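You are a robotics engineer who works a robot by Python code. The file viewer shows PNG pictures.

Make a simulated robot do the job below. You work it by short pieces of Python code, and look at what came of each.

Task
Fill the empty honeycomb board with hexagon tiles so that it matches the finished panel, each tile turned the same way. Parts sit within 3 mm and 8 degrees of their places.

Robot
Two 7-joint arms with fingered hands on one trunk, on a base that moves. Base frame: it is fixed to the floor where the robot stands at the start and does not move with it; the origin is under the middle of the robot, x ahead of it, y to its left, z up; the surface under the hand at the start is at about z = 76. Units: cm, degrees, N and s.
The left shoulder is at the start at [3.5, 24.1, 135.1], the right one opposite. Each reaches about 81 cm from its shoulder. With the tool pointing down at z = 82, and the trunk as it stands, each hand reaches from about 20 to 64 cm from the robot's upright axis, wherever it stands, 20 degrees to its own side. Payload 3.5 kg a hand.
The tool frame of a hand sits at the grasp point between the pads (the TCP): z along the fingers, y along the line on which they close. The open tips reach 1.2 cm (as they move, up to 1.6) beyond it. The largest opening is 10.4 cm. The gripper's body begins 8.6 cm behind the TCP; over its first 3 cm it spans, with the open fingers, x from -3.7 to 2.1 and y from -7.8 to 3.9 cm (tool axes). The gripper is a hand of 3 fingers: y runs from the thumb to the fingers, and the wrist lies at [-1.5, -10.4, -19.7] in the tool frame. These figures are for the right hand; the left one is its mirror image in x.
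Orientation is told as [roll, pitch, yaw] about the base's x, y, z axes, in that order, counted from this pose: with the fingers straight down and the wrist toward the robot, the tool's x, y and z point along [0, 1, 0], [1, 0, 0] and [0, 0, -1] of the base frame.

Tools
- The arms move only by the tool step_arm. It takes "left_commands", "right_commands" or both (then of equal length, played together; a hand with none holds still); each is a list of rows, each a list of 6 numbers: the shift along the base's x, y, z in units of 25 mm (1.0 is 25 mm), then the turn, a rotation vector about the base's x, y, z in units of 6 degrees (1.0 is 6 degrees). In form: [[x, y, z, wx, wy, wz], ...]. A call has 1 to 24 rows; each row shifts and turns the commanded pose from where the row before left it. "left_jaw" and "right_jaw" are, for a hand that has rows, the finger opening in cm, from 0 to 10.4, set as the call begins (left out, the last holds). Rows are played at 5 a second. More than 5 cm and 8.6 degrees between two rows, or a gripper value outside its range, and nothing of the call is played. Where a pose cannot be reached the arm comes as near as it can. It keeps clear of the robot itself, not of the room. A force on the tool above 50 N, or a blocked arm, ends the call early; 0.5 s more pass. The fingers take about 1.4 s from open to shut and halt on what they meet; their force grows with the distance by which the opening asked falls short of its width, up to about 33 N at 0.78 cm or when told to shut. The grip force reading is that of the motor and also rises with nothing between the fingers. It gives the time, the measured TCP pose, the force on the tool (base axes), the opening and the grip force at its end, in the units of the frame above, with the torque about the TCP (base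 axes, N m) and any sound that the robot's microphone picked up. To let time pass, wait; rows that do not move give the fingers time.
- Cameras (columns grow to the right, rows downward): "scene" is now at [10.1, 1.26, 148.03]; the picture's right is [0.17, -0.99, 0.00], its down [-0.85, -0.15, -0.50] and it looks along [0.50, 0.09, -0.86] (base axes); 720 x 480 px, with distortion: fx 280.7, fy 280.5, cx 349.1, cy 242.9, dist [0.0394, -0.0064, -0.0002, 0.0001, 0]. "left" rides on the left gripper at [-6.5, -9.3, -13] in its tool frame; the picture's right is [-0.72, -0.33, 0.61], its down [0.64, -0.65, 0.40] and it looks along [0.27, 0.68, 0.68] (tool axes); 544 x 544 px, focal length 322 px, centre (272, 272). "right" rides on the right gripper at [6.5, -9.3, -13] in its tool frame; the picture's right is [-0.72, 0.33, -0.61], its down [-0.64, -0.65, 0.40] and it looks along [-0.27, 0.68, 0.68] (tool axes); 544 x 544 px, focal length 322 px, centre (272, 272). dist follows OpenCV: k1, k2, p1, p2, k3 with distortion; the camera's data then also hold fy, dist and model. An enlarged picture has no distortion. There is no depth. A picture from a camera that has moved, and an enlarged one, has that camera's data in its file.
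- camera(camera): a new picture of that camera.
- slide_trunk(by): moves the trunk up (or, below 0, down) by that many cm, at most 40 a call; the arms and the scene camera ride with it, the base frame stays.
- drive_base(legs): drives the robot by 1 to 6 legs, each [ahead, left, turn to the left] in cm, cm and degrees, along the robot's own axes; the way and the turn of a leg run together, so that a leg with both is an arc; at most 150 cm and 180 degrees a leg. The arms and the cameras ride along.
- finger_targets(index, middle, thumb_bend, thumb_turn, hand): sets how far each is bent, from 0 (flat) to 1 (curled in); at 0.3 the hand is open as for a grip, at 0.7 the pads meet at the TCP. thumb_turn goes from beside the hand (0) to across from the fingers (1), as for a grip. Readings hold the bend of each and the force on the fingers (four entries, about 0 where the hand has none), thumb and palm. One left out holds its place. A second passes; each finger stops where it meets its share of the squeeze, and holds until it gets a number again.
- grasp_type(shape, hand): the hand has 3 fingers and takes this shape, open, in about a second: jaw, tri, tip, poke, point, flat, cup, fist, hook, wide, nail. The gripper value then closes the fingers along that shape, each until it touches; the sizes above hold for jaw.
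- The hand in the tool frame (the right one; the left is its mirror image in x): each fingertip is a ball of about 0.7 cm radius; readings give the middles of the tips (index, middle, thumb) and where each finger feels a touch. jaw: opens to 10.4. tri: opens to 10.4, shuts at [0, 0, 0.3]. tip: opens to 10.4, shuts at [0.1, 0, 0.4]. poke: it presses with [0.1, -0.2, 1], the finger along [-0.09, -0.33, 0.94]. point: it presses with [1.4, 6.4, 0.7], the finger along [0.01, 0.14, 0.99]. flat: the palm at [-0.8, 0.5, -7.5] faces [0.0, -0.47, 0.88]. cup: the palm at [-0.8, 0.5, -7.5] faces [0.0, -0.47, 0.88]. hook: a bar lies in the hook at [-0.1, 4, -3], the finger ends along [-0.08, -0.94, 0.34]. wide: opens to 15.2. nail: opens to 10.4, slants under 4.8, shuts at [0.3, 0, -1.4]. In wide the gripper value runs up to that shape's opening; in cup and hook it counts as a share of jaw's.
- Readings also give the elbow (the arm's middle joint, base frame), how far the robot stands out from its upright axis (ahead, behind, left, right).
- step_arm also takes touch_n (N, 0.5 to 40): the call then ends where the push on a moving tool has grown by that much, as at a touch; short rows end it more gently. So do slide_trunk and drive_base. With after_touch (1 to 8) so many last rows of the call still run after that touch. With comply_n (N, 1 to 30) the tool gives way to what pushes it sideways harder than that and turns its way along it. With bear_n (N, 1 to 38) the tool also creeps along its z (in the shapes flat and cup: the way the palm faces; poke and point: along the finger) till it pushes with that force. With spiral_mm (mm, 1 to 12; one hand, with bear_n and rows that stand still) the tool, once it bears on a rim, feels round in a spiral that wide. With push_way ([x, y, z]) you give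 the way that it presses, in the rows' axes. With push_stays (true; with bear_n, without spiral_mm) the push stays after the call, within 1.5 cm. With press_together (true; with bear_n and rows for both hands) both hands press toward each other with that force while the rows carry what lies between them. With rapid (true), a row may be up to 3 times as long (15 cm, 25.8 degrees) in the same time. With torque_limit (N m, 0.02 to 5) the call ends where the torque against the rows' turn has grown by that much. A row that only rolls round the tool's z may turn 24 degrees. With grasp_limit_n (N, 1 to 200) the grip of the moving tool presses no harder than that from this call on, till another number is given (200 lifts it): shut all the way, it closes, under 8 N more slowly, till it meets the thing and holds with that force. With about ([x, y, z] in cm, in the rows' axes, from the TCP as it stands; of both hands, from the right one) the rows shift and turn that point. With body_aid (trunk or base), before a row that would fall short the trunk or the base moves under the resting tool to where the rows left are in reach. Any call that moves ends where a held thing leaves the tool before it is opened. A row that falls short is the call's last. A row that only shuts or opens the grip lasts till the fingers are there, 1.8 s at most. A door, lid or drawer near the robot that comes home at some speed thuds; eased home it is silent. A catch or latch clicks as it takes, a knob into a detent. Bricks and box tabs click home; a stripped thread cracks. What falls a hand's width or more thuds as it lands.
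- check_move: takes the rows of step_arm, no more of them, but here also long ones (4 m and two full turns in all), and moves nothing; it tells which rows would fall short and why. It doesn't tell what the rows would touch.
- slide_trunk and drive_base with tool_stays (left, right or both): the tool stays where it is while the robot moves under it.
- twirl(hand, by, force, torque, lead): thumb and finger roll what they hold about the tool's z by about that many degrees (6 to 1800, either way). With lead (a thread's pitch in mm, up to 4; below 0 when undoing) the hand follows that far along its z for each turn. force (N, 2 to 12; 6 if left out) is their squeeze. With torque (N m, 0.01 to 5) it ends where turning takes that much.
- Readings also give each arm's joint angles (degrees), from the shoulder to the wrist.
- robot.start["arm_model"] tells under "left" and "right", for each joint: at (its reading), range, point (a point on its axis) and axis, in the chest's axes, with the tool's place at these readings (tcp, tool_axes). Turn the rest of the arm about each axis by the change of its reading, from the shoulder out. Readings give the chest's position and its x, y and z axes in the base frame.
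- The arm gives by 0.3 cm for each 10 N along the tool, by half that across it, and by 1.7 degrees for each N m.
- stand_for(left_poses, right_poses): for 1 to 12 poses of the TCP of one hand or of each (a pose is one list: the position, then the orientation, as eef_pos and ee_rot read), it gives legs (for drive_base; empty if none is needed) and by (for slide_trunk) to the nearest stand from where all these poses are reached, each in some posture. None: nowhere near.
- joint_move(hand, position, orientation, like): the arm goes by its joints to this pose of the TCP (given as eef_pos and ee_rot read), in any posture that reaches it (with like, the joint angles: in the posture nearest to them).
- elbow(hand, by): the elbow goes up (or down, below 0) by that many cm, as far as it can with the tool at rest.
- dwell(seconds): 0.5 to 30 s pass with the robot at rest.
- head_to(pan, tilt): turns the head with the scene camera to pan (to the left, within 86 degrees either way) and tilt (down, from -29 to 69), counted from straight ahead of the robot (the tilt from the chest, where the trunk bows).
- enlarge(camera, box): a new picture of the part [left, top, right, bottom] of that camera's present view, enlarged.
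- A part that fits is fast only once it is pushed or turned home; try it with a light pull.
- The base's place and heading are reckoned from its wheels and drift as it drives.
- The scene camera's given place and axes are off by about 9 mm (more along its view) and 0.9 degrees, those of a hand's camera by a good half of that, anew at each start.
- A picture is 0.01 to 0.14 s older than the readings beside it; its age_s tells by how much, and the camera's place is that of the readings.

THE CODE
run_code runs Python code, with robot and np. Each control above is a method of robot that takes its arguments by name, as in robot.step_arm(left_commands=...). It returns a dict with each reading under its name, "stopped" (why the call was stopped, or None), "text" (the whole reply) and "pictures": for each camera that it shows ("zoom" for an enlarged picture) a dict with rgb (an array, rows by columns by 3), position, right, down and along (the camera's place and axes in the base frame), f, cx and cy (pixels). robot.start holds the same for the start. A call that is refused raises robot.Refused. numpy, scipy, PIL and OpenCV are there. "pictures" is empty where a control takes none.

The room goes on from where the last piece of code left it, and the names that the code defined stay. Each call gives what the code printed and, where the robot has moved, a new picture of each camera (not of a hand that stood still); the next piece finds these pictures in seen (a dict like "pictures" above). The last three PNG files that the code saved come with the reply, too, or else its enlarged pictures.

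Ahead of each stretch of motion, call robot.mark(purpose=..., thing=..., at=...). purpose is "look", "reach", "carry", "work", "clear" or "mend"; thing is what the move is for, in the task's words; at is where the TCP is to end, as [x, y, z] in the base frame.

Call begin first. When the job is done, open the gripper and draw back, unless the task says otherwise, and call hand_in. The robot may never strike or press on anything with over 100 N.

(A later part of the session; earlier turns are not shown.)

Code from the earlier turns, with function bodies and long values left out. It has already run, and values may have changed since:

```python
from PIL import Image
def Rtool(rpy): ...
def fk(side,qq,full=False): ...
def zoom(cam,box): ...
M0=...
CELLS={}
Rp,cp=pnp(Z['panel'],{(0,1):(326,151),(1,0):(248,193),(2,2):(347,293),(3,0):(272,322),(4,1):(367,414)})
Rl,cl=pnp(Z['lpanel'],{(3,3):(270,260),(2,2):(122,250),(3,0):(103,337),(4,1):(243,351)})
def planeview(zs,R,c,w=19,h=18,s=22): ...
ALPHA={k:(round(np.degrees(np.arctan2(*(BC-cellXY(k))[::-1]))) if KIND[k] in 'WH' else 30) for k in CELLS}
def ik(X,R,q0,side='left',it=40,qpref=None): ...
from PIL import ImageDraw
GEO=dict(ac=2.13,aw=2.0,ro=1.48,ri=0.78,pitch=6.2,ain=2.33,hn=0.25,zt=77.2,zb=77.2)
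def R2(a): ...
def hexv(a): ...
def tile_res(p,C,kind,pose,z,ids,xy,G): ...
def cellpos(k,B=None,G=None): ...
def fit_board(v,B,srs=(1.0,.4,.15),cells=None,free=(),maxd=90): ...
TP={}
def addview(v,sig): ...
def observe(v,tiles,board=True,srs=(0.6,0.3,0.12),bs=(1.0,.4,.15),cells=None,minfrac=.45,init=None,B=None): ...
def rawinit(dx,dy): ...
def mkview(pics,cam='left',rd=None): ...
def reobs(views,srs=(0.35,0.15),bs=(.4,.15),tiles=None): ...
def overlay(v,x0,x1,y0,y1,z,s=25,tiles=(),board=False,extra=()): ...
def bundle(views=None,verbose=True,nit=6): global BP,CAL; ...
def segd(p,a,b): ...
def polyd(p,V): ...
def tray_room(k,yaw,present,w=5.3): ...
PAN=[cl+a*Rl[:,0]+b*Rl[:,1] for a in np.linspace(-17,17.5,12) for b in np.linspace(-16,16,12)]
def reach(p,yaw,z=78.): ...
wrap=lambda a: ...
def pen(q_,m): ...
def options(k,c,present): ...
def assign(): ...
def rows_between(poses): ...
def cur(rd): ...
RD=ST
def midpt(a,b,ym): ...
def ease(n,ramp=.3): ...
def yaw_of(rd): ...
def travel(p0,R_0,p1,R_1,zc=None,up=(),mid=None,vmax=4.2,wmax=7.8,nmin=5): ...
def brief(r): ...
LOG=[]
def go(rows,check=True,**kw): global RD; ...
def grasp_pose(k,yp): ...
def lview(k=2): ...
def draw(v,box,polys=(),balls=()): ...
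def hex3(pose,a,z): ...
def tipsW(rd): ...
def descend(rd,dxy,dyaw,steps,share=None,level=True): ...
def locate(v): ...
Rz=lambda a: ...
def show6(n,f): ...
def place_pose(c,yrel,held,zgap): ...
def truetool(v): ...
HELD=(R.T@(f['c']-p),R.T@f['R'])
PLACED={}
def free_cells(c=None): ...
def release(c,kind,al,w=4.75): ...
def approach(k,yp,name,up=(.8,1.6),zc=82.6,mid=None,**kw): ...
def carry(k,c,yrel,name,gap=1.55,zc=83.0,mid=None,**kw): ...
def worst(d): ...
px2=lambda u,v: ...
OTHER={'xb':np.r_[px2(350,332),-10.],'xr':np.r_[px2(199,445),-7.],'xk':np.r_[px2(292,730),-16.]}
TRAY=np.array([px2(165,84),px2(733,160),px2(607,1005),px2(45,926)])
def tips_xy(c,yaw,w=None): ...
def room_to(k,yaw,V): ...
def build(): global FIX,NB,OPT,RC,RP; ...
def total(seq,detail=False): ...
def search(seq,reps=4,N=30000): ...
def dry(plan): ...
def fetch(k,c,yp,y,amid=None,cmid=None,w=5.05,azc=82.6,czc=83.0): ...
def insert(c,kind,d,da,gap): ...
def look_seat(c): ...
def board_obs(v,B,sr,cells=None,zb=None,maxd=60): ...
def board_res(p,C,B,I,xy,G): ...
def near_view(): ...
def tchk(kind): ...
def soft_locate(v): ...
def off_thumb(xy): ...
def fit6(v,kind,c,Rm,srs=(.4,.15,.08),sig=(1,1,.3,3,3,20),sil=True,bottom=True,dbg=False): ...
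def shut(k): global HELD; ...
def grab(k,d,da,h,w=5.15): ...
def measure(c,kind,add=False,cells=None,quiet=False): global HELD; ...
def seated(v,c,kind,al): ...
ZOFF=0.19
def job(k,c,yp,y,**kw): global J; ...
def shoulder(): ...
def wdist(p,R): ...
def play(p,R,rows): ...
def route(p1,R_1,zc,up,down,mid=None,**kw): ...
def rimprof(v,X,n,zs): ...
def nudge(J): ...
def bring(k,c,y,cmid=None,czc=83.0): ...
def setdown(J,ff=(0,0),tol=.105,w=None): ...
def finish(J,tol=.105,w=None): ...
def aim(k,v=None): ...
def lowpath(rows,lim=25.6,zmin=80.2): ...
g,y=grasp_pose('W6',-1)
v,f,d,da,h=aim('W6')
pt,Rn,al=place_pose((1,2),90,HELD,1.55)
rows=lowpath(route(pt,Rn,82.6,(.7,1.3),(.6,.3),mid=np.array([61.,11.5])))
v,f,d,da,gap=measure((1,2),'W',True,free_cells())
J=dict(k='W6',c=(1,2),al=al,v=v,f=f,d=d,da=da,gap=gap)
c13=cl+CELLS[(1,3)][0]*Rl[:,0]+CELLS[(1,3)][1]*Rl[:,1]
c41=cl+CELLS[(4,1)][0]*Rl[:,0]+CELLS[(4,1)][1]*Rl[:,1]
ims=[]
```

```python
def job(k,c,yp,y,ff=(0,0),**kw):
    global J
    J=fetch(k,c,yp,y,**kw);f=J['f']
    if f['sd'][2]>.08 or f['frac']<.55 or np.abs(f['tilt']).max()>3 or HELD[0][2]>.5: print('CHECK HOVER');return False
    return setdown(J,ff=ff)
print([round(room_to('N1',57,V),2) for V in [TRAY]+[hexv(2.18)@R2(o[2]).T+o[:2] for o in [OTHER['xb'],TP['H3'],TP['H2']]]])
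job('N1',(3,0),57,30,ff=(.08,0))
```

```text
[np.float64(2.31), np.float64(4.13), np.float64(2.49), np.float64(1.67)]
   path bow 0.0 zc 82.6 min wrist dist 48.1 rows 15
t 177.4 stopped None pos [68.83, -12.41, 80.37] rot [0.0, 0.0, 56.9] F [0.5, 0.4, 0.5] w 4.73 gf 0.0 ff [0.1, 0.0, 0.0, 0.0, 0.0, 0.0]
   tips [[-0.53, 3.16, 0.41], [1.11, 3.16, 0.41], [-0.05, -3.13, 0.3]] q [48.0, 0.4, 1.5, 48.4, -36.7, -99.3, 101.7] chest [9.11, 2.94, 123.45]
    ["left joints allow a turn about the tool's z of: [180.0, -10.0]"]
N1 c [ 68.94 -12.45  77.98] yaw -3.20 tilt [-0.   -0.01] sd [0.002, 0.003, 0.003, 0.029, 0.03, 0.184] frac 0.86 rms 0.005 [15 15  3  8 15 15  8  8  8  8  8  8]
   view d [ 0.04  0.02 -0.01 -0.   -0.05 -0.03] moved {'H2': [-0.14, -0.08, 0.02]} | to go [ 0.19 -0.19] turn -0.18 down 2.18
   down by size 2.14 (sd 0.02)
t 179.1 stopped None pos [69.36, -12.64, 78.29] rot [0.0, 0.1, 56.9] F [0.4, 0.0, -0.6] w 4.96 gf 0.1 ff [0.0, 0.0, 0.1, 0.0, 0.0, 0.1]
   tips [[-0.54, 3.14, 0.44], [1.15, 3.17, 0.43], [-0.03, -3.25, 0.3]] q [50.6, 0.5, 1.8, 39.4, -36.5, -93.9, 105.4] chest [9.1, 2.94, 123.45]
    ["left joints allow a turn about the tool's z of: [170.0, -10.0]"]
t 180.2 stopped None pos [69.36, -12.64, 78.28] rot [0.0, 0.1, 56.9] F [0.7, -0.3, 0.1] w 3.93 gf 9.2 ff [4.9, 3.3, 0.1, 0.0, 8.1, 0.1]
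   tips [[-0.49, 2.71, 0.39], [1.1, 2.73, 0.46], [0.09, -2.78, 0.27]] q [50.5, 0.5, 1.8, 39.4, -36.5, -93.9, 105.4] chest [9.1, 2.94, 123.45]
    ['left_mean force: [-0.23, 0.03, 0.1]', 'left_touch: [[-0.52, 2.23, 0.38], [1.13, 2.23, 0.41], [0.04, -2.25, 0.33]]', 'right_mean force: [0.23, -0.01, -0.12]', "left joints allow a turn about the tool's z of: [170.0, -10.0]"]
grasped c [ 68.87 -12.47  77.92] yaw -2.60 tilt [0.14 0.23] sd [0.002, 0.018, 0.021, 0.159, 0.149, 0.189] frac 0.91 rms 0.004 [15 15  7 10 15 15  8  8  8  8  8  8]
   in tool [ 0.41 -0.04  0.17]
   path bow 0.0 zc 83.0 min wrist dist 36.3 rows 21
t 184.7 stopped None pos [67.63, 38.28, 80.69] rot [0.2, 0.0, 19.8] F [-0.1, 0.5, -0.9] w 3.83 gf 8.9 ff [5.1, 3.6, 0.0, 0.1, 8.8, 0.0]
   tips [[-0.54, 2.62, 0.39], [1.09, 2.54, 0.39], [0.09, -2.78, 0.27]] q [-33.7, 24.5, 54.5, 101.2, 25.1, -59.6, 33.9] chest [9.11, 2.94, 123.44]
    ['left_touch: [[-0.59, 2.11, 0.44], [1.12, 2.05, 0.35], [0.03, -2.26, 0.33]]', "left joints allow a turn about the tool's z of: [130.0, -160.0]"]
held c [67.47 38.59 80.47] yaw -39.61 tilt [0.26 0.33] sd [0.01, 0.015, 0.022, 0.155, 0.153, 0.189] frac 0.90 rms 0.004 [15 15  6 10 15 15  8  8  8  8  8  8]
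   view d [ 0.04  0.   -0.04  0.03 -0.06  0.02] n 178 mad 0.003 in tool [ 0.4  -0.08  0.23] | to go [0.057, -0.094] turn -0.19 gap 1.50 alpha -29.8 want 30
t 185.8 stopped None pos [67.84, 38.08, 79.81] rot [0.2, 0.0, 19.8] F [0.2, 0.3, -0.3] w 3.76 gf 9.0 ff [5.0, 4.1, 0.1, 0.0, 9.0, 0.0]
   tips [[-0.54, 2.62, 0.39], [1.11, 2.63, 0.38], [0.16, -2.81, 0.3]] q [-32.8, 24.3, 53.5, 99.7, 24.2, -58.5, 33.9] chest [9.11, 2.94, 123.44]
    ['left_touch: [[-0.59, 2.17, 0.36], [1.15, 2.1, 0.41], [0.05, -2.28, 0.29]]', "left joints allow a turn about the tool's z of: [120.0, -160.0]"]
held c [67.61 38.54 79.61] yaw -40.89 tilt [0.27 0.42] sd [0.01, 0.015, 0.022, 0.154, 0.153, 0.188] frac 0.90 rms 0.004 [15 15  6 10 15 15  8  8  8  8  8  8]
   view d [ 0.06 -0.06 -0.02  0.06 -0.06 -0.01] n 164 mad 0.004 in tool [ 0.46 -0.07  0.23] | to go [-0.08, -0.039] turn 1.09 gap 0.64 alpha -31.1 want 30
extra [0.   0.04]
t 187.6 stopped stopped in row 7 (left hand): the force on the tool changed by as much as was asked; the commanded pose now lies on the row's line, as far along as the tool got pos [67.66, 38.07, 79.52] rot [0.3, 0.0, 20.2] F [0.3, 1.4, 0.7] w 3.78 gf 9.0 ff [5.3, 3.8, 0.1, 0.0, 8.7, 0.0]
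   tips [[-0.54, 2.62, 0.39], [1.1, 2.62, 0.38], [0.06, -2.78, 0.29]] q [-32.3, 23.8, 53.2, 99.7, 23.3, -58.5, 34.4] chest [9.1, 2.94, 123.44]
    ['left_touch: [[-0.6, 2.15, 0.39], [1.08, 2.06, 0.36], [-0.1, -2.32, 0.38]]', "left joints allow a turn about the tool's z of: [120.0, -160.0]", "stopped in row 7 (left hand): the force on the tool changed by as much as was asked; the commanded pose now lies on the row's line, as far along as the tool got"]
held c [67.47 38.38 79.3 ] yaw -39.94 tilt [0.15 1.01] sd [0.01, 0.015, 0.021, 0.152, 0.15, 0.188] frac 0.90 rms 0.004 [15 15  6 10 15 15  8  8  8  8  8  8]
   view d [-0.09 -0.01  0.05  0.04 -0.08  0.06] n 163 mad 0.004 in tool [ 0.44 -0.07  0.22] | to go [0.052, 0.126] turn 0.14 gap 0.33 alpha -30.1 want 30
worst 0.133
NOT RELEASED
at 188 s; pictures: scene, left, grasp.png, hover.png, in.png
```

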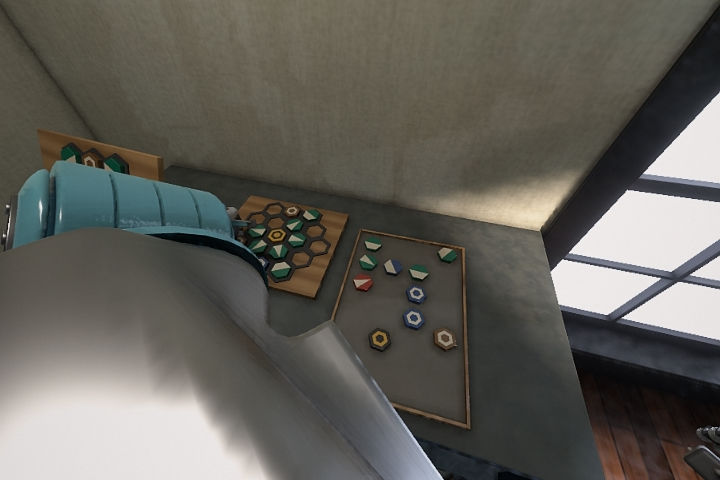

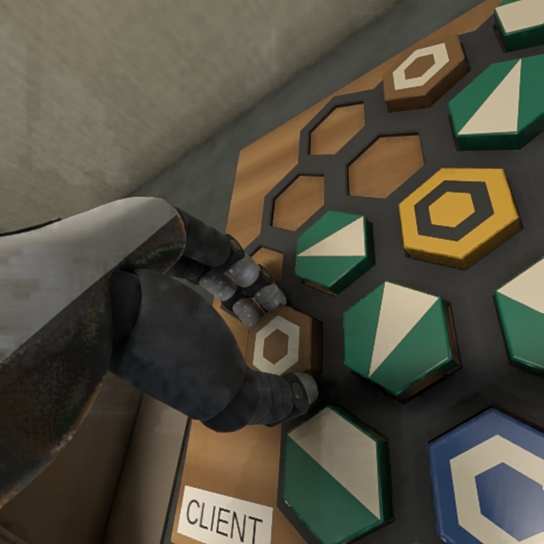

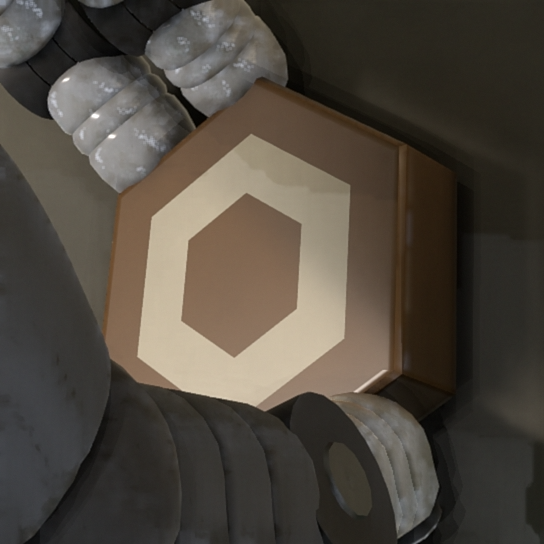

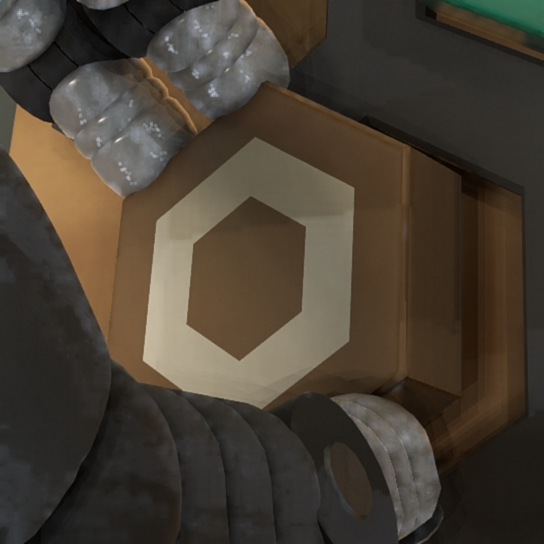

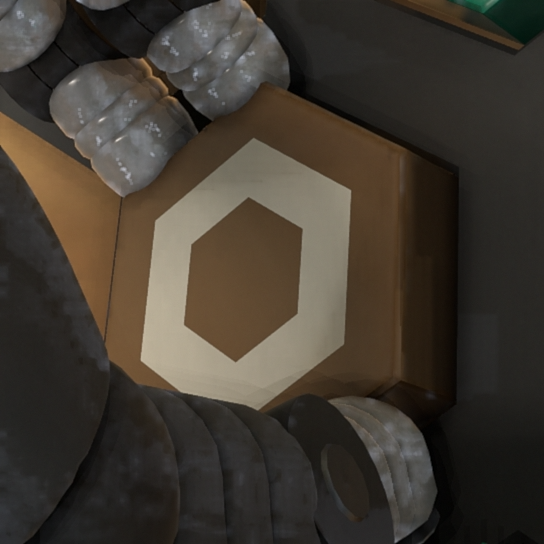

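```python
J['da']=0;nudge(J)
if worst(J['d'])<.105 and J['gap']<.44: J['rel']=release((3,0),'N',J['al'],4.6)
def finish(J,tol=.105,w=None):
    k,c=J['k'],J['c'];d=J['d']
    go(descend(RD,d*(.8 if np.linalg.norm(d)>.05 else 0),J['da']*.6 if abs(J['da'])>1.5 else 0,[.04,.1,.12,.11,.1,.09,.09,.09],share=[.7,.3],level=False),touch_n=1.8)
    v,f,d,da,gap=measure(c,k[0],False,free_cells());J.update(v=v,f=f,d=d,da=da,gap=gap);print('worst %.3f'%worst(d))
    if tol<=worst(d)<.25 and .2<gap<.5: J['da']=0;nudge(J)
    Image.fromarray(J['v']['pics'][-1]['rgb']).save('in.png')
    nb=any(np.linalg.norm(cellpos(j)-cellpos(c)+GEO['pitch']*(R2(yaw_of(RD))@[1,0]))<1 for j in PLACED)
    if (worst(J['d'])<tol and J['gap']<.44) or (worst(J['d'])<.15 and J['gap']<=.2): J['rel']=release(c,k[0],J['al'],w or (4.6 if nb else 4.75));return True
    print('NOT RELEASED');return False
```

```text
t 189.5 stopped stopped in row 7 (left hand): the force on the tool changed by as much as was asked; the commanded pose now lies on the row's line, as far along as the tool got pos [67.81, 38.24, 79.43] rot [0.2, -0.1, 20.4] F [0.0, -0.7, 0.6] w 3.78 gf 9.0 ff [5.3, 4.1, 0.0, 0.0, 9.0, 0.0]
   tips [[-0.54, 2.62, 0.39], [1.1, 2.62, 0.38], [-0.13, -2.76, 0.28]] q [-32.3, 24.0, 53.2, 99.1, 23.5, -58.0, 34.1] chest [9.1, 2.93, 123.44]
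    ['left_touch: [[-0.59, 2.17, 0.37], [1.05, 2.06, 0.53], [-0.11, -2.38, 0.31]]', "left joints allow a turn about the tool's z of: [120.0, -150.0]", "stopped in row 7 (left hand): the force on the tool changed by as much as was asked; the commanded pose now lies on the row's line, as far along as the tool got"]
held c [67.57 38.54 79.17] yaw -38.93 tilt [0.1  0.44] sd [0.01, 0.015, 0.022, 0.156, 0.154, 0.188] frac 0.89 rms 0.004 [15 15  6  9 15 15  8  8  8  8  8  8]
   view d [-0.07 -0.05 -0.08  0.05 -0.04 -0.03] n 162 mad 0.004 in tool [ 0.39 -0.1   0.23] | to go [-0.047, -0.047] turn -0.88 gap 0.20 alpha -29.1 want 30
after nudge worst 0.060
t 190.4 stopped None pos [67.81, 38.25, 79.43] rot [0.2, -0.1, 20.4] F [-0.5, -0.4, 0.3] w 4.58 gf 0.0 ff [0.0, 0.1, 0.0, 0.0, 0.0, 0.0]
   tips [[-0.62, 2.97, 0.4], [1.1, 3.08, 0.41], [-0.01, -3.22, 0.25]] q [-32.3, 24.0, 53.2, 99.1, 23.5, -58.1, 34.1] chest [9.1, 2.94, 123.44]
    ['left_mean force: [-0.24, -0.2, 0.29]', 'right_mean force: [0.13, 0.23, 0.19]', "left joints allow a turn about the tool's z of: [120.0, -150.0]"]
seated (3, 0) N off [0.05 0.06] dz 0.10 tilt [0.13 0.1 ] turn err 0.7 frac 0.87 sd z 0.02 tilt 0.2
at 190 s; pictures: scene, left, rel.png
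```

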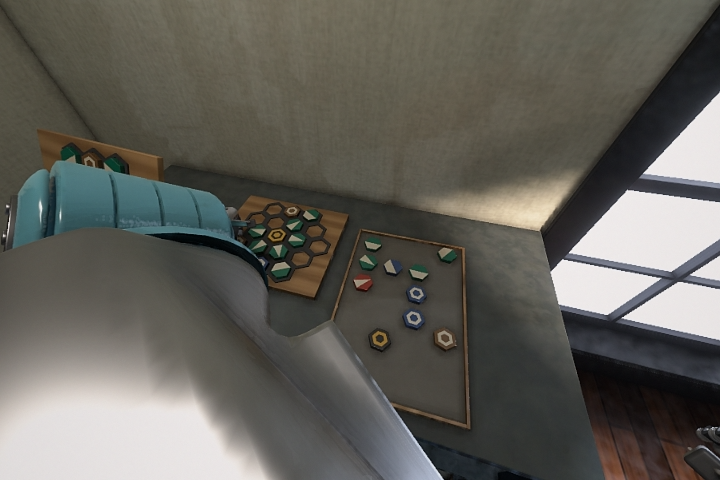

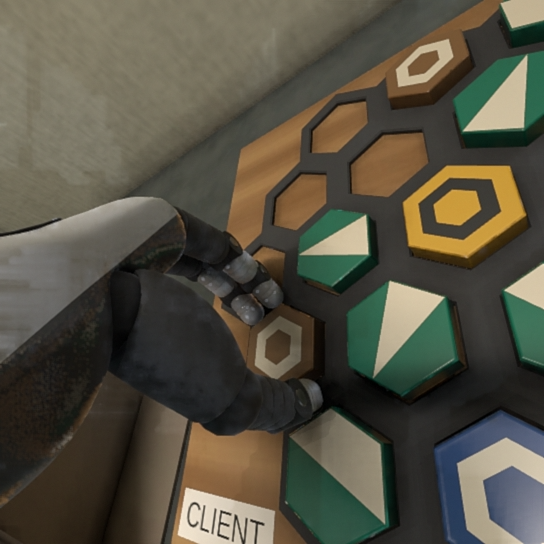

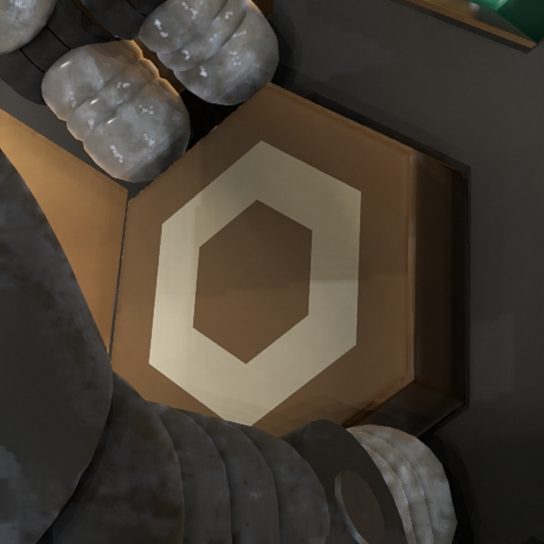

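```python
job('H3',(0,0),-11,30)
```

```text
path bow 0.0 zc 82.6 min wrist dist 33.9 rows 19
t 194.7 stopped None pos [63.49, -11.64, 80.31] rot [0.1, 0.0, -11.0] F [0.6, 0.4, -0.1] w 4.6 gf 0.0 ff [0.0, 0.0, 0.0, 0.0, 0.0, 0.0]
   tips [[-0.62, 2.97, 0.4], [1.1, 3.08, 0.41], [-0.01, -3.09, 0.26]] q [16.5, 12.6, -7.4, 98.4, -12.6, -81.0, 45.7] chest [9.12, 2.93, 123.42]
    ["left joints allow a turn about the tool's z of: [160.0, -120.0]"]
H3 c [ 63.55 -11.17  77.98] yaw 169.07 tilt [0.01 0.  ] sd [0.002, 0.003, 0.003, 0.03, 0.03, 0.09] frac 0.66 rms 0.003 [ 0  6 21 43 11 21 21 20]
   view d [-0.01 -0.    0.02  0.01 -0.    0.  ] moved {} | to go [-0.05  0.13] turn 0.04 down 2.10
   down by size 2.14 (sd 0.03)
t 196.4 stopped None pos [63.18, -11.45, 78.1] rot [0.1, 0.0, -11.0] F [0.9, 1.0, 0.8] w 4.91 gf 0.1 ff [0.0, 0.1, 0.1, 0.0, 0.0, 0.0]
   tips [[-0.62, 3.16, 0.44], [1.14, 3.22, 0.38], [0.05, -3.3, 0.24]] q [15.2, 12.2, -7.6, 95.5, -13.4, -77.2, 47.1] chest [9.11, 2.93, 123.42]
    ["left joints allow a turn about the tool's z of: [150.0, -110.0]"]
t 197.5 stopped None pos [63.18, -11.44, 78.08] rot [0.1, 0.0, -11.0] F [-0.5, 0.1, 0.4] w 3.89 gf 9.1 ff [5.0, 3.1, 0.0, 0.1, 8.4, 0.0]
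   tips [[-0.54, 2.64, 0.42], [1.07, 2.64, 0.41], [0.02, -2.76, 0.29]] q [15.2, 12.2, -7.6, 95.5, -13.4, -77.2, 47.1] chest [9.11, 2.93, 123.42]
    ['left_mean force: [0.1, 0.09, 0.22]', 'left_touch: [[-0.6, 2.22, 0.4], [1.12, 2.16, 0.36], [0.04, -2.25, 0.32]]', 'right_mean force: [0.11, 0.21, -0.03]', "left joints allow a turn about the tool's z of: [150.0, -110.0]"]
grasped c [ 63.39 -11.28  77.93] yaw 168.97 tilt [0.32 0.2 ] sd [0.032, 0.014, 0.043, 0.277, 0.317, 0.186] frac 0.63 rms 0.001 [ 0  3 21 43  2 21 18 20]
   in tool [0.3  0.02 0.22]
   path bow 0.0 zc 83.0 min wrist dist 38.9 rows 20
t 201.8 stopped None pos [83.09, 32.48, 80.98] rot [0.1, 0.0, 20.0] F [-0.1, 0.0, -0.5] w 3.82 gf 9.0 ff [5.4, 2.7, 0.0, 0.1, 8.1, 0.1]
   tips [[-0.54, 2.64, 0.42], [1.07, 2.64, 0.41], [-0.08, -2.82, 0.31]] q [-0.4, 41.3, 40.6, 68.7, 17.6, -59.6, 29.5] chest [9.12, 2.94, 123.42]
    ['left_touch: [[-0.57, 2.27, 0.38], [1.07, 2.1, 0.45], [-0.06, -2.24, 0.36]]', "left joints allow a turn about the tool's z of: [60.0, -70.0]"]
held c [82.81 32.68 80.64] yaw -158.12 tilt [ 0.62 -0.13] sd [0.021, 0.027, 0.041, 0.233, 0.351, 0.189] frac 0.63 rms 0.001 [ 0  3 21 43  4 21 18 20]
   view d [ 0.1  -0.02 -0.02 -0.17 -0.   -0.02] n 107 mad 0.004 in tool [ 0.25 -0.01  0.23] | to go [0.046, 0.01] turn -1.69 gap 1.67 alpha -148.3 want -150
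t 203.0 stopped None pos [83.12, 32.43, 79.91] rot [-0.2, 0.0, 18.3] F [1.3, 0.4, -0.9] w 3.77 gf 9.3 ff [5.5, 3.2, 0.0, 0.1, 8.6, 0.0]
   tips [[-0.54, 2.64, 0.42], [1.07, 2.64, 0.41], [-0.08, -2.82, 0.31]] q [-0.1, 41.4, 40.1, 66.1, 19.2, -56.7, 27.1] chest [9.12, 2.93, 123.43]
    ['left_touch: [[-0.66, 2.16, 0.49], [1.06, 2.24, 0.4], [-0.12, -2.25, 0.28]]', "left joints allow a turn about the tool's z of: [60.0, -70.0]"]
held c [82.96 32.73 79.6 ] yaw -160.23 tilt [ 0.44 -0.1 ] sd [0.028, 0.035, 0.055, 0.294, 0.381, 0.201] frac 0.63 rms 0.001 [ 0  3 21 43 17 20]
   view d [-0.04  0.08  0.06 -0.07  0.08  0.05] n 106 mad 0.003 in tool [0.27 0.   0.25] | to go [-0.109, -0.037] turn 0.43 gap 0.63 alpha -150.4 want -150
extra [0.11 0.04]
t 204.9 stopped stopped in row 7 (left hand): the force on the tool changed by as much as was asked; the commanded pose now lies on the row's line, as far along as the tool got pos [82.8, 32.52, 79.55] rot [-0.2, 0.1, 18.3] F [0.9, -0.5, 0.0] w 3.76 gf 8.8 ff [5.3, 3.4, 0.0, 0.1, 8.6, 0.1]
   tips [[-0.54, 2.64, 0.42], [1.07, 2.64, 0.41], [0.06, -2.83, 0.33]] q [-0.2, 41.0, 40.0, 66.0, 19.0, -56.3, 27.2] chest [9.11, 2.93, 123.42]
    ['left_touch: [[-0.66, 2.17, 0.44], [1.11, 2.13, 0.44], [0.03, -2.28, 0.28]]', "left joints allow a turn about the tool's z of: [60.0, -70.0]", "stopped in row 7 (left hand): the force on the tool changed by as much as was asked; the commanded pose now lies on the row's line, as far along as the tool got"]
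held c [82.79 32.77 79.23] yaw -161.38 tilt [0.57 0.24] sd [0.028, 0.037, 0.057, 0.303, 0.387, 0.213] frac 0.62 rms 0.001 [ 0  2 21 43 17 20]
   view d [-0.04  0.07  0.03 -0.03  0.13 -0.1 ] n 105 mad 0.003 in tool [0.34 0.02 0.27] | to go [0.066, -0.072] turn 1.57 gap 0.26 alpha -151.6 want -150
worst 0.097
t 205.9 stopped None pos [82.81, 32.52, 79.55] rot [-0.2, 0.0, 18.3] F [0.6, 0.2, -0.2] w 4.6 gf 0.0 ff [0.0, 0.0, 0.1, 0.1, 0.0, 0.1]
   tips [[-0.59, 3.06, 0.41], [1.11, 3.02, 0.41], [-0.02, -3.31, 0.3]] q [-0.2, 41.0, 40.0, 66.0, 19.0, -56.2, 27.2] chest [9.11, 2.93, 123.43]
    ['left_mean force: [0.3, 0.04, -0.1]', 'right_mean force: [-0.25, -0.04, 0.04]', "left joints allow a turn about the tool's z of: [60.0, -70.0]"]
seated (0, 0) H off [0.03 0.03] dz 0.06 tilt [0.13 0.28] turn err -0.2 frac 0.64 sd z 0.06 tilt 0.4
at 206 s; pictures: scene, left, hover.png, in.png, rel.png
```

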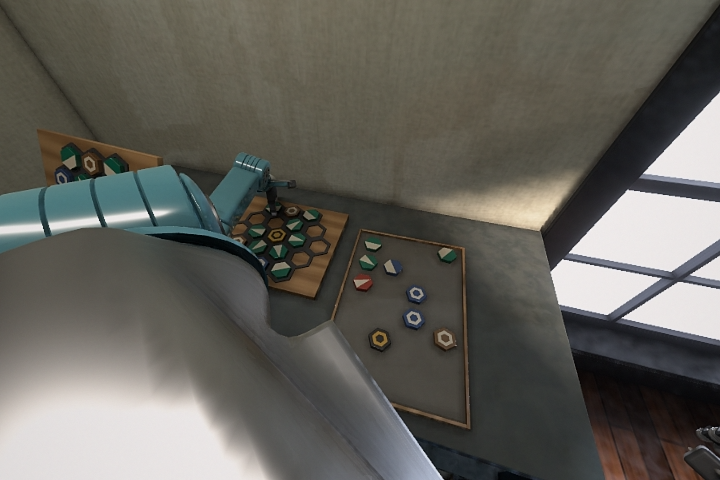

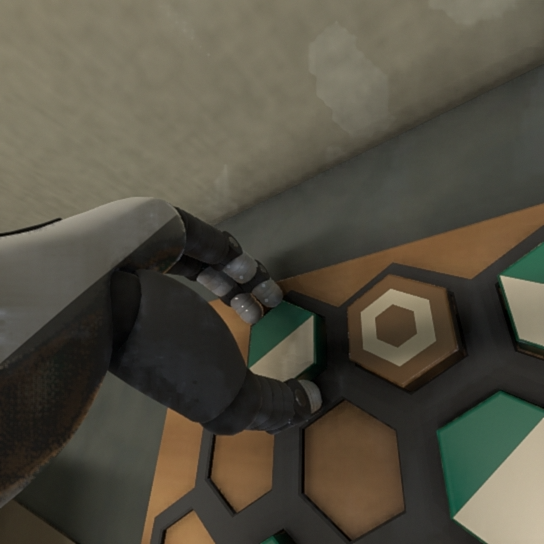

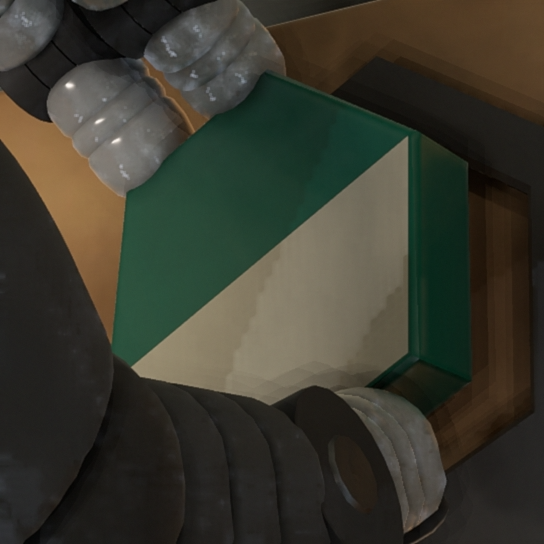

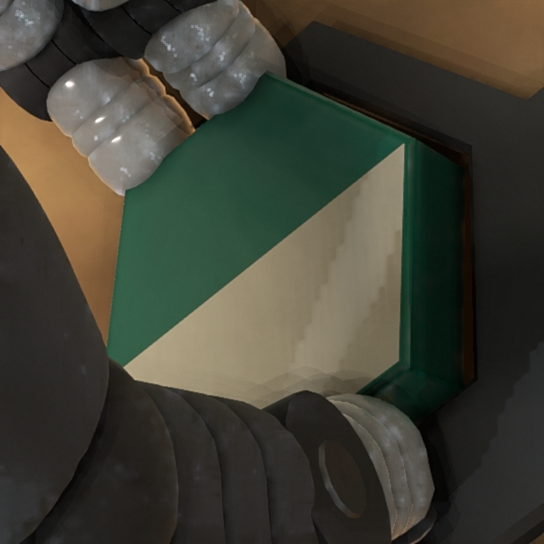

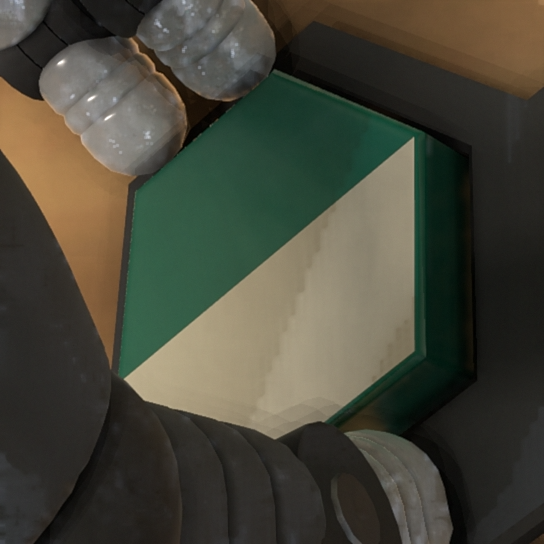

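```python
_sd=setdown
def setdown(J,**kw):
    J['da']*=.6;return _sd(J,**kw)
job('B1',(1,3),-14,-30)
```

```text
path bow 0.0 zc 82.6 min wrist dist 35.1 rows 20
t 210.2 stopped None pos [56.86, -10.59, 80.25] rot [0.1, 0.0, -14.0] F [0.0, -0.3, -0.8] w 4.67 gf 0.1 ff [0.0, 0.0, 0.0, 0.1, 0.1, 0.0]
   tips [[-0.59, 3.06, 0.41], [1.11, 3.02, 0.41], [-0.02, -3.31, 0.3]] q [7.5, 11.6, -11.9, 110.3, -16.0, -84.3, 47.8] chest [9.1, 2.93, 123.46]
    ["left joints allow a turn about the tool's z of: [240.0, -170.0]"]
B1 c [ 56.87 -10.16  77.98] yaw -14.10 tilt [0.01 0.  ] sd [0.003, 0.002, 0.003, 0.029, 0.029, 0.191] frac 0.80 rms 0.004 [15  1  5 15 15 15  8  8  6  6  8  8]
   view d [-0.01 -0.01  0.05  0.02 -0.03 -0.  ] moved {} | to go [-0.15  0.03] turn -0.17 down 2.09
   down by size 2.11 (sd 0.02)
t 211.7 stopped None pos [56.56, -10.41, 78.36] rot [0.0, -0.1, -14.0] F [0.5, 0.7, 0.0] w 4.95 gf 0.1 ff [0.0, 0.0, 0.1, 0.1, 0.1, 0.0]
   tips [[-0.62, 3.19, 0.31], [1.03, 3.16, 0.43], [-0.08, -3.29, 0.35]] q [6.3, 11.1, -12.3, 107.5, -17.1, -80.8, 49.3] chest [9.1, 2.94, 123.46]
    ["left joints allow a turn about the tool's z of: [240.0, -160.0]"]
t 212.8 stopped None pos [56.56, -10.4, 78.34] rot [0.0, 0.0, -14.0] F [-0.2, 0.6, 0.0] w 3.83 gf 9.3 ff [4.8, 2.9, 0.0, 0.1, 7.7, 0.0]
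   tips [[-0.64, 2.54, 0.48], [1.07, 2.61, 0.41], [0.03, -2.81, 0.31]] q [6.3, 11.1, -12.3, 107.5, -17.0, -80.8, 49.3] chest [9.1, 2.94, 123.46]
    ['left_mean force: [0.2, 0.01, -0.15]', 'left_touch: [[-0.64, 2.07, 0.34], [1.09, 2.03, 0.36], [0.03, -2.34, 0.35]]', 'right_mean force: [0.22, -0.17, 0.32]', "left joints allow a turn about the tool's z of: [240.0, -160.0]"]
grasped c [ 56.55 -10.27  77.97] yaw -12.67 tilt [-0.24  0.07] sd [0.017, 0.007, 0.021, 0.157, 0.161, 0.188] frac 0.89 rms 0.003 [15  7  8 15 15 15  8  8  8  8  8  8]
   in tool [ 0.31 -0.11  0.33]
   path bow 0.0 zc 83.0 min wrist dist 34.6 rows 15
t 216.1 stopped None pos [74.75, 17.86, 80.83] rot [-0.2, 0.0, -41.0] F [0.2, -0.8, -0.9] w 3.67 gf 9.5 ff [4.9, 3.4, 0.1, 0.0, 7.6, 0.1]
   tips [[-0.64, 2.54, 0.48], [1.07, 2.61, 0.41], [0.03, -2.81, 0.31]] q [-20.7, 49.5, 27.7, 86.7, 64.7, -47.4, -16.4] chest [9.04, 2.91, 123.38]
    ['left_touch: [[-0.69, 2.08, 0.37], [1.14, 2.11, 0.43], [0.04, -2.33, 0.48]]', "left joints allow a turn about the tool's z of: [80.0, -180.0]"]
held c [74.73 18.29 80.37] yaw -40.28 tilt [-0.61  0.41] sd [0.019, 0.002, 0.023, 0.165, 0.174, 0.19] frac 0.87 rms 0.004 [15  5  7 15 15 15  8  8  8  8  8  8]
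   view d [-0.11 -0.02  0.08  0.01 -0.01 -0.12] n 77 mad 0.002 in tool [ 0.33 -0.15  0.41] | to go [0.184, 0.073] turn 0.47 gap 1.40 alpha -30.5 want 30
t 217.3 stopped None pos [75.01, 18.19, 80.09] rot [-0.2, -0.1, -41.0] F [0.2, -0.1, -0.4] w 3.67 gf 9.0 ff [5.1, 3.3, 0.0, 0.1, 7.6, 0.1]
   tips [[-0.64, 2.54, 0.48], [1.07, 2.61, 0.41], [0.03, -2.81, 0.31]] q [-19.7, 49.5, 26.8, 84.8, 65.4, -46.6, -18.0] chest [9.04, 2.91, 123.38]
    ['left_touch: [[-0.57, 2.11, 0.39], [1.05, 2.06, 0.42], [0.0, -2.31, 0.55]]', "left joints allow a turn about the tool's z of: [70.0, -170.0]"]
held c [75.03 18.5  79.74] yaw -40.26 tilt [-0.7   0.42] sd [0.019, 0.002, 0.023, 0.165, 0.174, 0.19] frac 0.87 rms 0.004 [15  5  7 15 15 15  8  8  8  8  8  8]
   view d [-0.07  0.05  0.08  0.01  0.01  0.03] n 86 mad 0.002 in tool [ 0.33 -0.15  0.41] | to go [-0.125, -0.133] turn 0.45 gap 0.77 alpha -30.5 want 30
extra [0.12 0.13]
t 219.4 stopped stopped in row 8 (left hand): the force on the tool changed by as much as was asked; the commanded pose now lies on the row's line, as far along as the tool got pos [74.8, 18.07, 79.43] rot [-0.2, 0.0, -41.0] F [0.1, -1.7, -0.1] w 3.67 gf 9.7 ff [5.1, 3.1, 0.0, 0.0, 8.0, 0.0]
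   tips [[-0.64, 2.54, 0.48], [1.07, 2.61, 0.41], [0.03, -2.81, 0.31]] q [-18.9, 49.1, 25.8, 83.8, 65.3, -46.0, -18.5] chest [9.02, 2.9, 123.38]
    ['left_touch: [[-0.59, 2.17, 0.38], [1.1, 2.17, 0.4], [0.04, -2.33, 0.5]]', "left joints allow a turn about the tool's z of: [70.0, -170.0]", "stopped in row 8 (left hand): the force on the tool changed by as much as was asked; the commanded pose now lies on the row's line, as far along as the tool got"]
held c [74.96 18.42 79.11] yaw -39.91 tilt [-0.49  0.52] sd [0.019, 0.002, 0.023, 0.164, 0.172, 0.19] frac 0.87 rms 0.004 [15  5  7 15 15 15  8  8  8  8  8  8]
   view d [-0.02 -0.02  0.09 -0.    0.01 -0.03] n 82 mad 0.002 in tool [ 0.31 -0.15  0.41] | to go [-0.047, -0.049] turn 0.11 gap 0.14 alpha -30.1 want 30
worst 0.061
t 220.6 stopped None pos [74.82, 18.09, 79.41] rot [-0.2, -0.1, -41.0] F [0.4, 1.0, 0.1] w 4.5 gf 0.1 ff [0.0, 0.0, 0.0, 0.0, 0.1, 0.0]
   tips [[-0.62, 3.01, 0.44], [1.06, 2.99, 0.42], [0.04, -3.22, 0.34]] q [-18.9, 49.1, 25.8, 83.8, 65.3, -45.9, -18.6] chest [9.04, 2.91, 123.38]
    ['left_mean force: [-0.46, -0.12, 0.04]', 'right_mean force: [-0.07, 0.17, -0.09]', "left joints allow a turn about the tool's z of: [70.0, -170.0]"]
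seated (1, 3) B off [0.06 0.05] dz 0.10 tilt [ 0.14 -0.06] turn err -0.1 frac 0.89 sd z 0.02 tilt 0.2
at 221 s; pictures: scene, left, hover.png, in.png, rel.png
```

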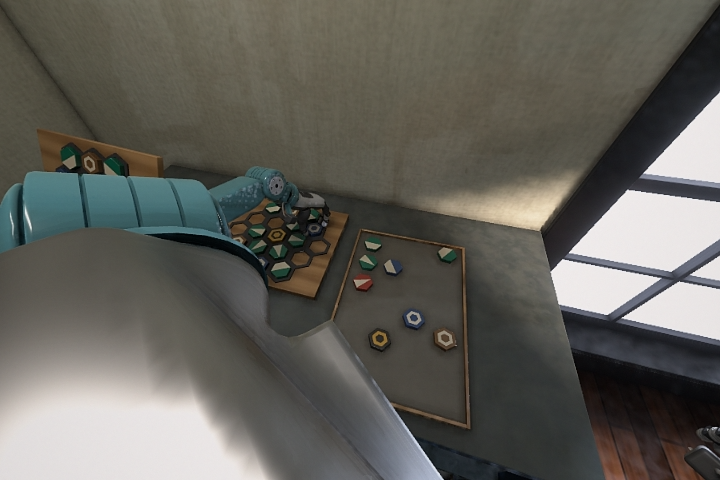

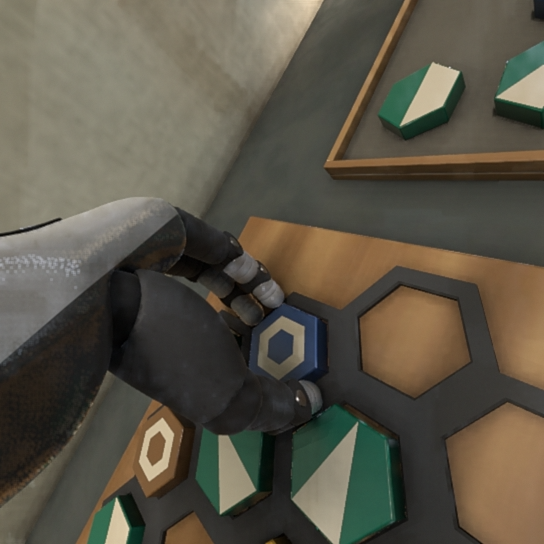

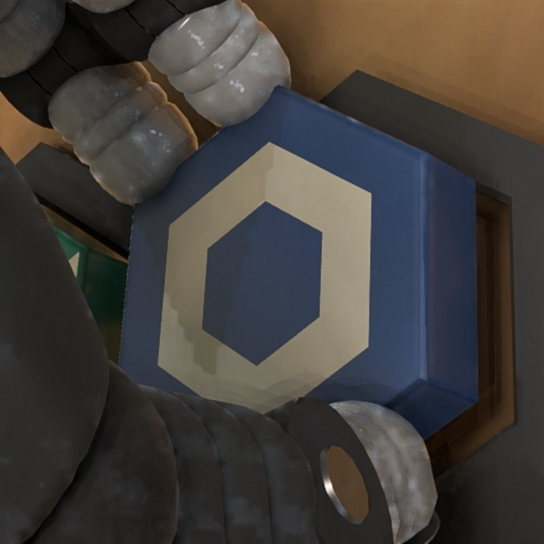

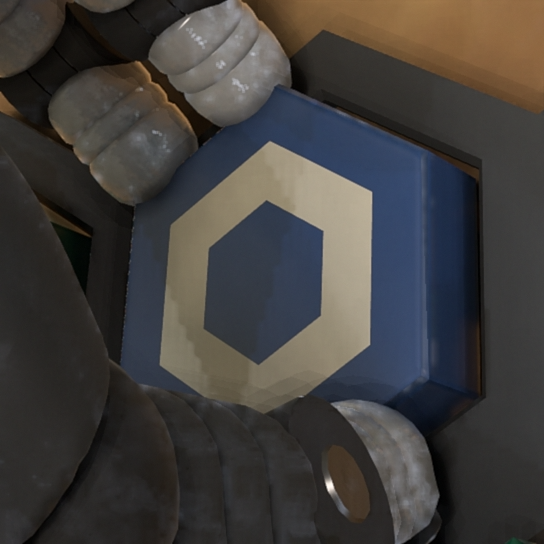

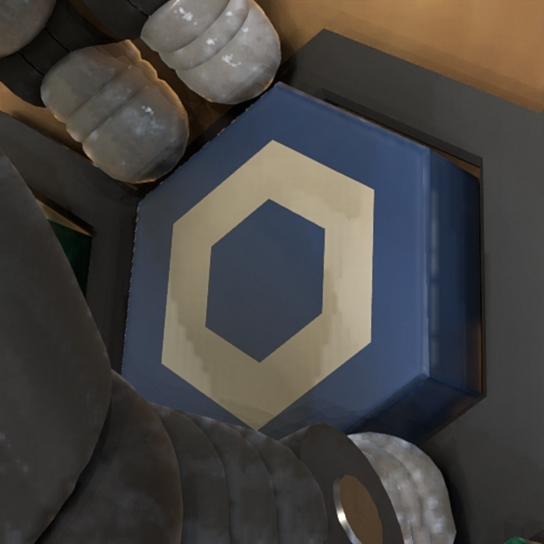

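```python
ZOFF=0.15
def armroom(q_,rd):
    x,Rt,ax,pt=fk('left',q_,True);Rc=np.array(rd['chest axes']).T;pt=pt@Rc.T+rd['chest position'];x=Rc@x+rd['chest position']
    D=lambda A:np.linalg.norm(A[:,None]-np.array(PAN)[None],axis=2).min()
    return pt[3],pt[5],round(D(np.linspace(pt[3],pt[5],12)),1),round(D(np.linspace(pt[5],x,8)),1)
for l in LOG:
    if l['left_eef_pos'][1]>32 and l['left_grip_force']<1: print(l['left_eef_pos'],armroom(l['left_joint angles'],l))
l=[l for l in LOG if l['left_eef_pos'][1]>38][-1];Rc=np.array(l['chest axes']).T
for c in [(2,0),(1,0)]:
  for z in (79.4,83):
    q_,e,pt=ik(Rc.T@(np.r_[cellpos(c),z]-l['chest position']),Rc.T@Rtool([0,0,20]),l['left_joint angles'],it=8);print(c,q_,round(e,2),armroom(q_,l))
print(cl+17.3*Rl[:,0]+16*Rl[:,1],cl+17.3*Rl[:,0]-16*Rl[:,1],cp+17.3*Rp[:,0]+16*Rp[:,1])
```

```text
[66.34, 32.31, 79.46] (array([ 30.99,  41.1 , 104.97]), array([56.14, 30.23, 99.25]), np.float64(21.9), np.float64(20.1))
[66.72, 32.34, 79.52] (array([ 31.29,  41.09, 105.  ]), array([56.48, 30.26, 99.36]), np.float64(21.7), np.float64(20.0))
[61.75, 36.01, 79.4] (array([ 25.41,  41.89, 105.89]), array([51.38, 33.95, 99.08]), np.float64(20.8), np.float64(16.6))
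[72.63, 34.22, 79.66] (array([41.25, 24.18, 96.64]), array([69.11, 24.31, 99.33]), np.float64(25.5), np.float64(23.2))
[67.81, 38.25, 79.43] (array([ 29.64,  37.99, 101.29]), array([57.48, 35.99, 99.16]), np.float64(16.1), np.float64(14.3))
[82.81, 32.52, 79.55] (array([ 44.59,  31.04, 101.56]), array([72.49, 30.7 , 99.23]), np.float64(19.1), np.float64(19.8))
(2, 0) [-27.37  33.83  52.32  83.59  28.82 -53.96  29.61] 0.0 (array([ 35.21,  38.12, 102.41]), array([63.01, 38.47, 99.13]), np.float64(11.9), np.float64(11.7))
(2, 0) [-30.28  34.95  55.98  89.21  30.85 -59.47  30.39] 0.0 (array([ 35.03,  39.17, 103.46]), array([ 63.01,  38.47, 102.73]), np.float64(12.0), np.float64(11.3))
(1, 0) [-16.69  39.25  45.02  76.48  24.44 -55.66  32.57] 0.0 (array([ 39.95,  35.64, 102.09]), array([67.76, 34.51, 99.13]), np.float64(15.4), np.float64(15.5))
(1, 0) [-19.66  40.8   48.32  82.33  26.46 -61.35  33.33] 0.0 (array([ 39.86,  36.77, 103.1 ]), array([ 67.76,  34.51, 102.73]), np.float64(15.0), np.float64(15.0))
[ 67.89  49.67 103.48] [52.01 53.81 76.01] [ 67.19  47.74 105.95]
at 221 s; pictures: none, as the robot has not moved
```

```python
job('H1',(2,0),-71,30,czc=82.6,w=5.0)
```

```text
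path bow 0.0 zc 82.6 min wrist dist 45.3 rows 9
t 222.9 stopped None pos [71.72, 1.05, 80.31] rot [0.2, 0.2, -71.5] F [-1.1, -0.2, 0.6] w 4.44 gf 0.0 ff [0.0, 0.0, 0.1, 0.1, 0.0, 0.0]
   tips [[-0.62, 3.01, 0.44], [1.06, 2.99, 0.42], [0.01, -3.13, 0.33]] q [9.0, 50.0, -2.2, 82.3, 69.4, -54.0, -33.6] chest [9.03, 2.91, 123.38]
    ["left joints allow a turn about the tool's z of: [70.0, -190.0]"]
H1 c [72.2   0.96 77.98] yaw 168.77 tilt [ 0.01 -0.01] sd [0.002, 0.003, 0.003, 0.03, 0.029, 0.115] frac 0.75 rms 0.005 [ 6 21 21 32 21 21 21  0 11]
   view d [-0.04  0.02  0.03 -0.02  0.02 -0.02] moved {'H1': [0.16, -0.07, 0.11], 'W2': [0.16, -0.07, -0.03]} | to go [ 0.21 -0.04] turn 0.21 down 2.24
   down by size 2.31 (sd 0.02)
t 224.5 stopped None pos [71.85, 0.85, 78.32] rot [0.1, -0.3, -70.9] F [0.4, 0.0, -0.4] w 4.8 gf 0.1 ff [0.0, 0.0, 0.0, 0.1, 0.0, 0.0]
   tips [[-0.62, 3.23, 0.5], [1.2, 3.2, 0.42], [-0.02, -3.26, 0.29]] q [10.3, 47.5, -3.4, 77.7, 69.6, -51.6, -37.1] chest [9.03, 2.91, 123.38]
    ["left joints allow a turn about the tool's z of: [60.0, -180.0]"]
t 225.6 stopped None pos [71.84, 0.86, 78.3] rot [0.1, -0.3, -71.0] F [0.5, -0.7, 0.3] w 3.96 gf 9.4 ff [4.9, 3.4, 0.1, 0.1, 8.3, 0.0]
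   tips [[-0.54, 2.71, 0.42], [1.03, 2.65, 0.42], [-0.04, -2.84, 0.29]] q [10.2, 47.5, -3.4, 77.7, 69.6, -51.6, -37.1] chest [9.04, 2.91, 123.38]
    ['left_mean force: [-0.16, 0.03, -0.27]', 'left_touch: [[-0.65, 2.23, 0.36], [1.06, 2.17, 0.36], [0.05, -2.2, 0.29]]', 'right_mean force: [0.0, -0.15, -0.04]', "left joints allow a turn about the tool's z of: [60.0, -180.0]"]
grasped c [72.19  0.85 77.97] yaw 169.55 tilt [ 0.33 -0.11] sd [0.021, 0.02, 0.031, 0.236, 0.208, 0.172] frac 0.79 rms 0.002 [ 3 21 21 39 21 21 21  0  3]
   in tool [0.3  0.04 0.18]
   path bow 0.0 zc 82.6 min wrist dist 42.0 rows 19
t 229.7 stopped None pos [73.52, 40.25, 80.69] rot [0.0, 0.5, 19.4] F [-0.1, 0.0, -0.3] w 3.92 gf 8.9 ff [4.8, 3.7, 0.1, 0.0, 8.4, 0.0]
   tips [[-0.6, 2.59, 0.37], [1.03, 2.65, 0.42], [-0.04, -2.84, 0.29]] q [-28.7, 35.2, 53.0, 85.2, 30.6, -56.0, 29.8] chest [9.04, 2.91, 123.38]
    ['left_touch: [[-0.61, 2.18, 0.39], [1.06, 2.25, 0.48], [-0.03, -2.24, 0.33]]', "left joints allow a turn about the tool's z of: [80.0, -110.0]"]
held c [73.43 40.56 80.47] yaw -100.04 tilt [ 1.21 -0.19] sd [0.019, 0.021, 0.031, 0.214, 0.243, 0.172] frac 0.79 rms 0.001 [ 3 21 21 39 18 21 20  0  2]
   view d [-0.07 -0.05 -0.    0.02  0.03  0.  ] n 103 mad 0.002 in tool [ 0.27 -0.03  0.13] | to go [-0.075, 0.066] turn 0.24 gap 1.50 alpha -90.2 want -90
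t 231.0 stopped None pos [73.55, 40.38, 79.99] rot [-0.1, 0.2, 19.6] F [0.8, 0.2, 0.9] w 3.92 gf 8.9 ff [4.6, 3.7, 0.0, 0.0, 8.6, 0.0]
   tips [[-0.6, 2.59, 0.37], [1.03, 2.65, 0.42], [-0.04, -2.84, 0.29]] q [-27.9, 34.7, 52.3, 84.0, 29.7, -54.5, 29.9] chest [9.04, 2.91, 123.38]
    ['left_touch: [[-0.59, 2.23, 0.37], [1.07, 2.21, 0.46], [0.0, -2.24, 0.28]]', "left joints allow a turn about the tool's z of: [80.0, -110.0]"]
held c [73.46 40.62 79.68] yaw -99.72 tilt [ 0.91 -0.23] sd [0.023, 0.025, 0.038, 0.249, 0.257, 0.181] frac 0.79 rms 0.002 [ 3 21 21 39 21 20  0]
   view d [-0.07  0.03 -0.06  0.04  0.02  0.02] n 97 mad 0.002 in tool [ 0.27 -0.03  0.13] | to go [-0.112, -0.0] turn -0.09 gap 0.72 alpha -89.9 want -90
extra [0.11 0.  ]
t 233.1 stopped stopped in row 8 (left hand): the force on the tool changed by as much as was asked; the commanded pose now lies on the row's line, as far along as the tool got pos [73.41, 40.6, 79.44] rot [-0.1, 0.2, 19.6] F [0.0, 0.6, -0.1] w 3.88 gf 9.4 ff [5.7, 3.4, 0.1, 0.0, 8.4, 0.0]
   tips [[-0.6, 2.59, 0.37], [1.03, 2.65, 0.42], [-0.04, -2.84, 0.29]] q [-27.8, 34.4, 52.0, 83.4, 29.5, -53.7, 29.7] chest [9.03, 2.91, 123.38]
    ['left_touch: [[-0.72, 2.16, 0.52], [1.14, 2.15, 0.42], [-0.01, -2.21, 0.3]]', "left joints allow a turn about the tool's z of: [80.0, -110.0]", "stopped in row 8 (left hand): the force on the tool changed by as much as was asked; the commanded pose now lies on the row's line, as far along as the tool got"]
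held c [73.31 40.73 79.24] yaw -100.10 tilt [ 0.89 -0.2 ] sd [0.023, 0.025, 0.038, 0.247, 0.257, 0.181] frac 0.79 rms 0.001 [ 3 21 21 39 21 20  0]
   view d [-0.03 -0.06 -0.05 -0.04  0.    0.04] n 93 mad 0.003 in tool [ 0.27 -0.03  0.13] | to go [0.038, -0.11] turn 0.29 gap 0.27 alpha -90.3 want -90
worst 0.102
t 234.1 stopped None pos [73.42, 40.59, 79.45] rot [-0.1, 0.2, 19.6] F [0.3, -0.3, 0.0] w 4.55 gf 0.0 ff [0.0, 0.3, 0.0, 0.0, 0.2, 0.0]
   tips [[-0.6, 3.05, 0.44], [1.08, 2.97, 0.4], [0.02, -3.08, 0.36]] q [-27.8, 34.4, 52.0, 83.4, 29.6, -53.7, 29.7] chest [9.03, 2.91, 123.38]
    ['left_mean force: [0.0, 0.03, 0.26]', 'left_touch: [-, [0.73, 2.92, 1.28], -]', 'right_mean force: [-0.04, 0.15, -0.19]', "left joints allow a turn about the tool's z of: [80.0, -110.0]"]
seated (2, 0) H off [0.01 0.06] dz 0.03 tilt [0.14 0.04] turn err 0.2 frac 0.79 sd z 0.04 tilt 0.3
at 234 s; pictures: scene, left, hover.png, in.png, rel.png
```

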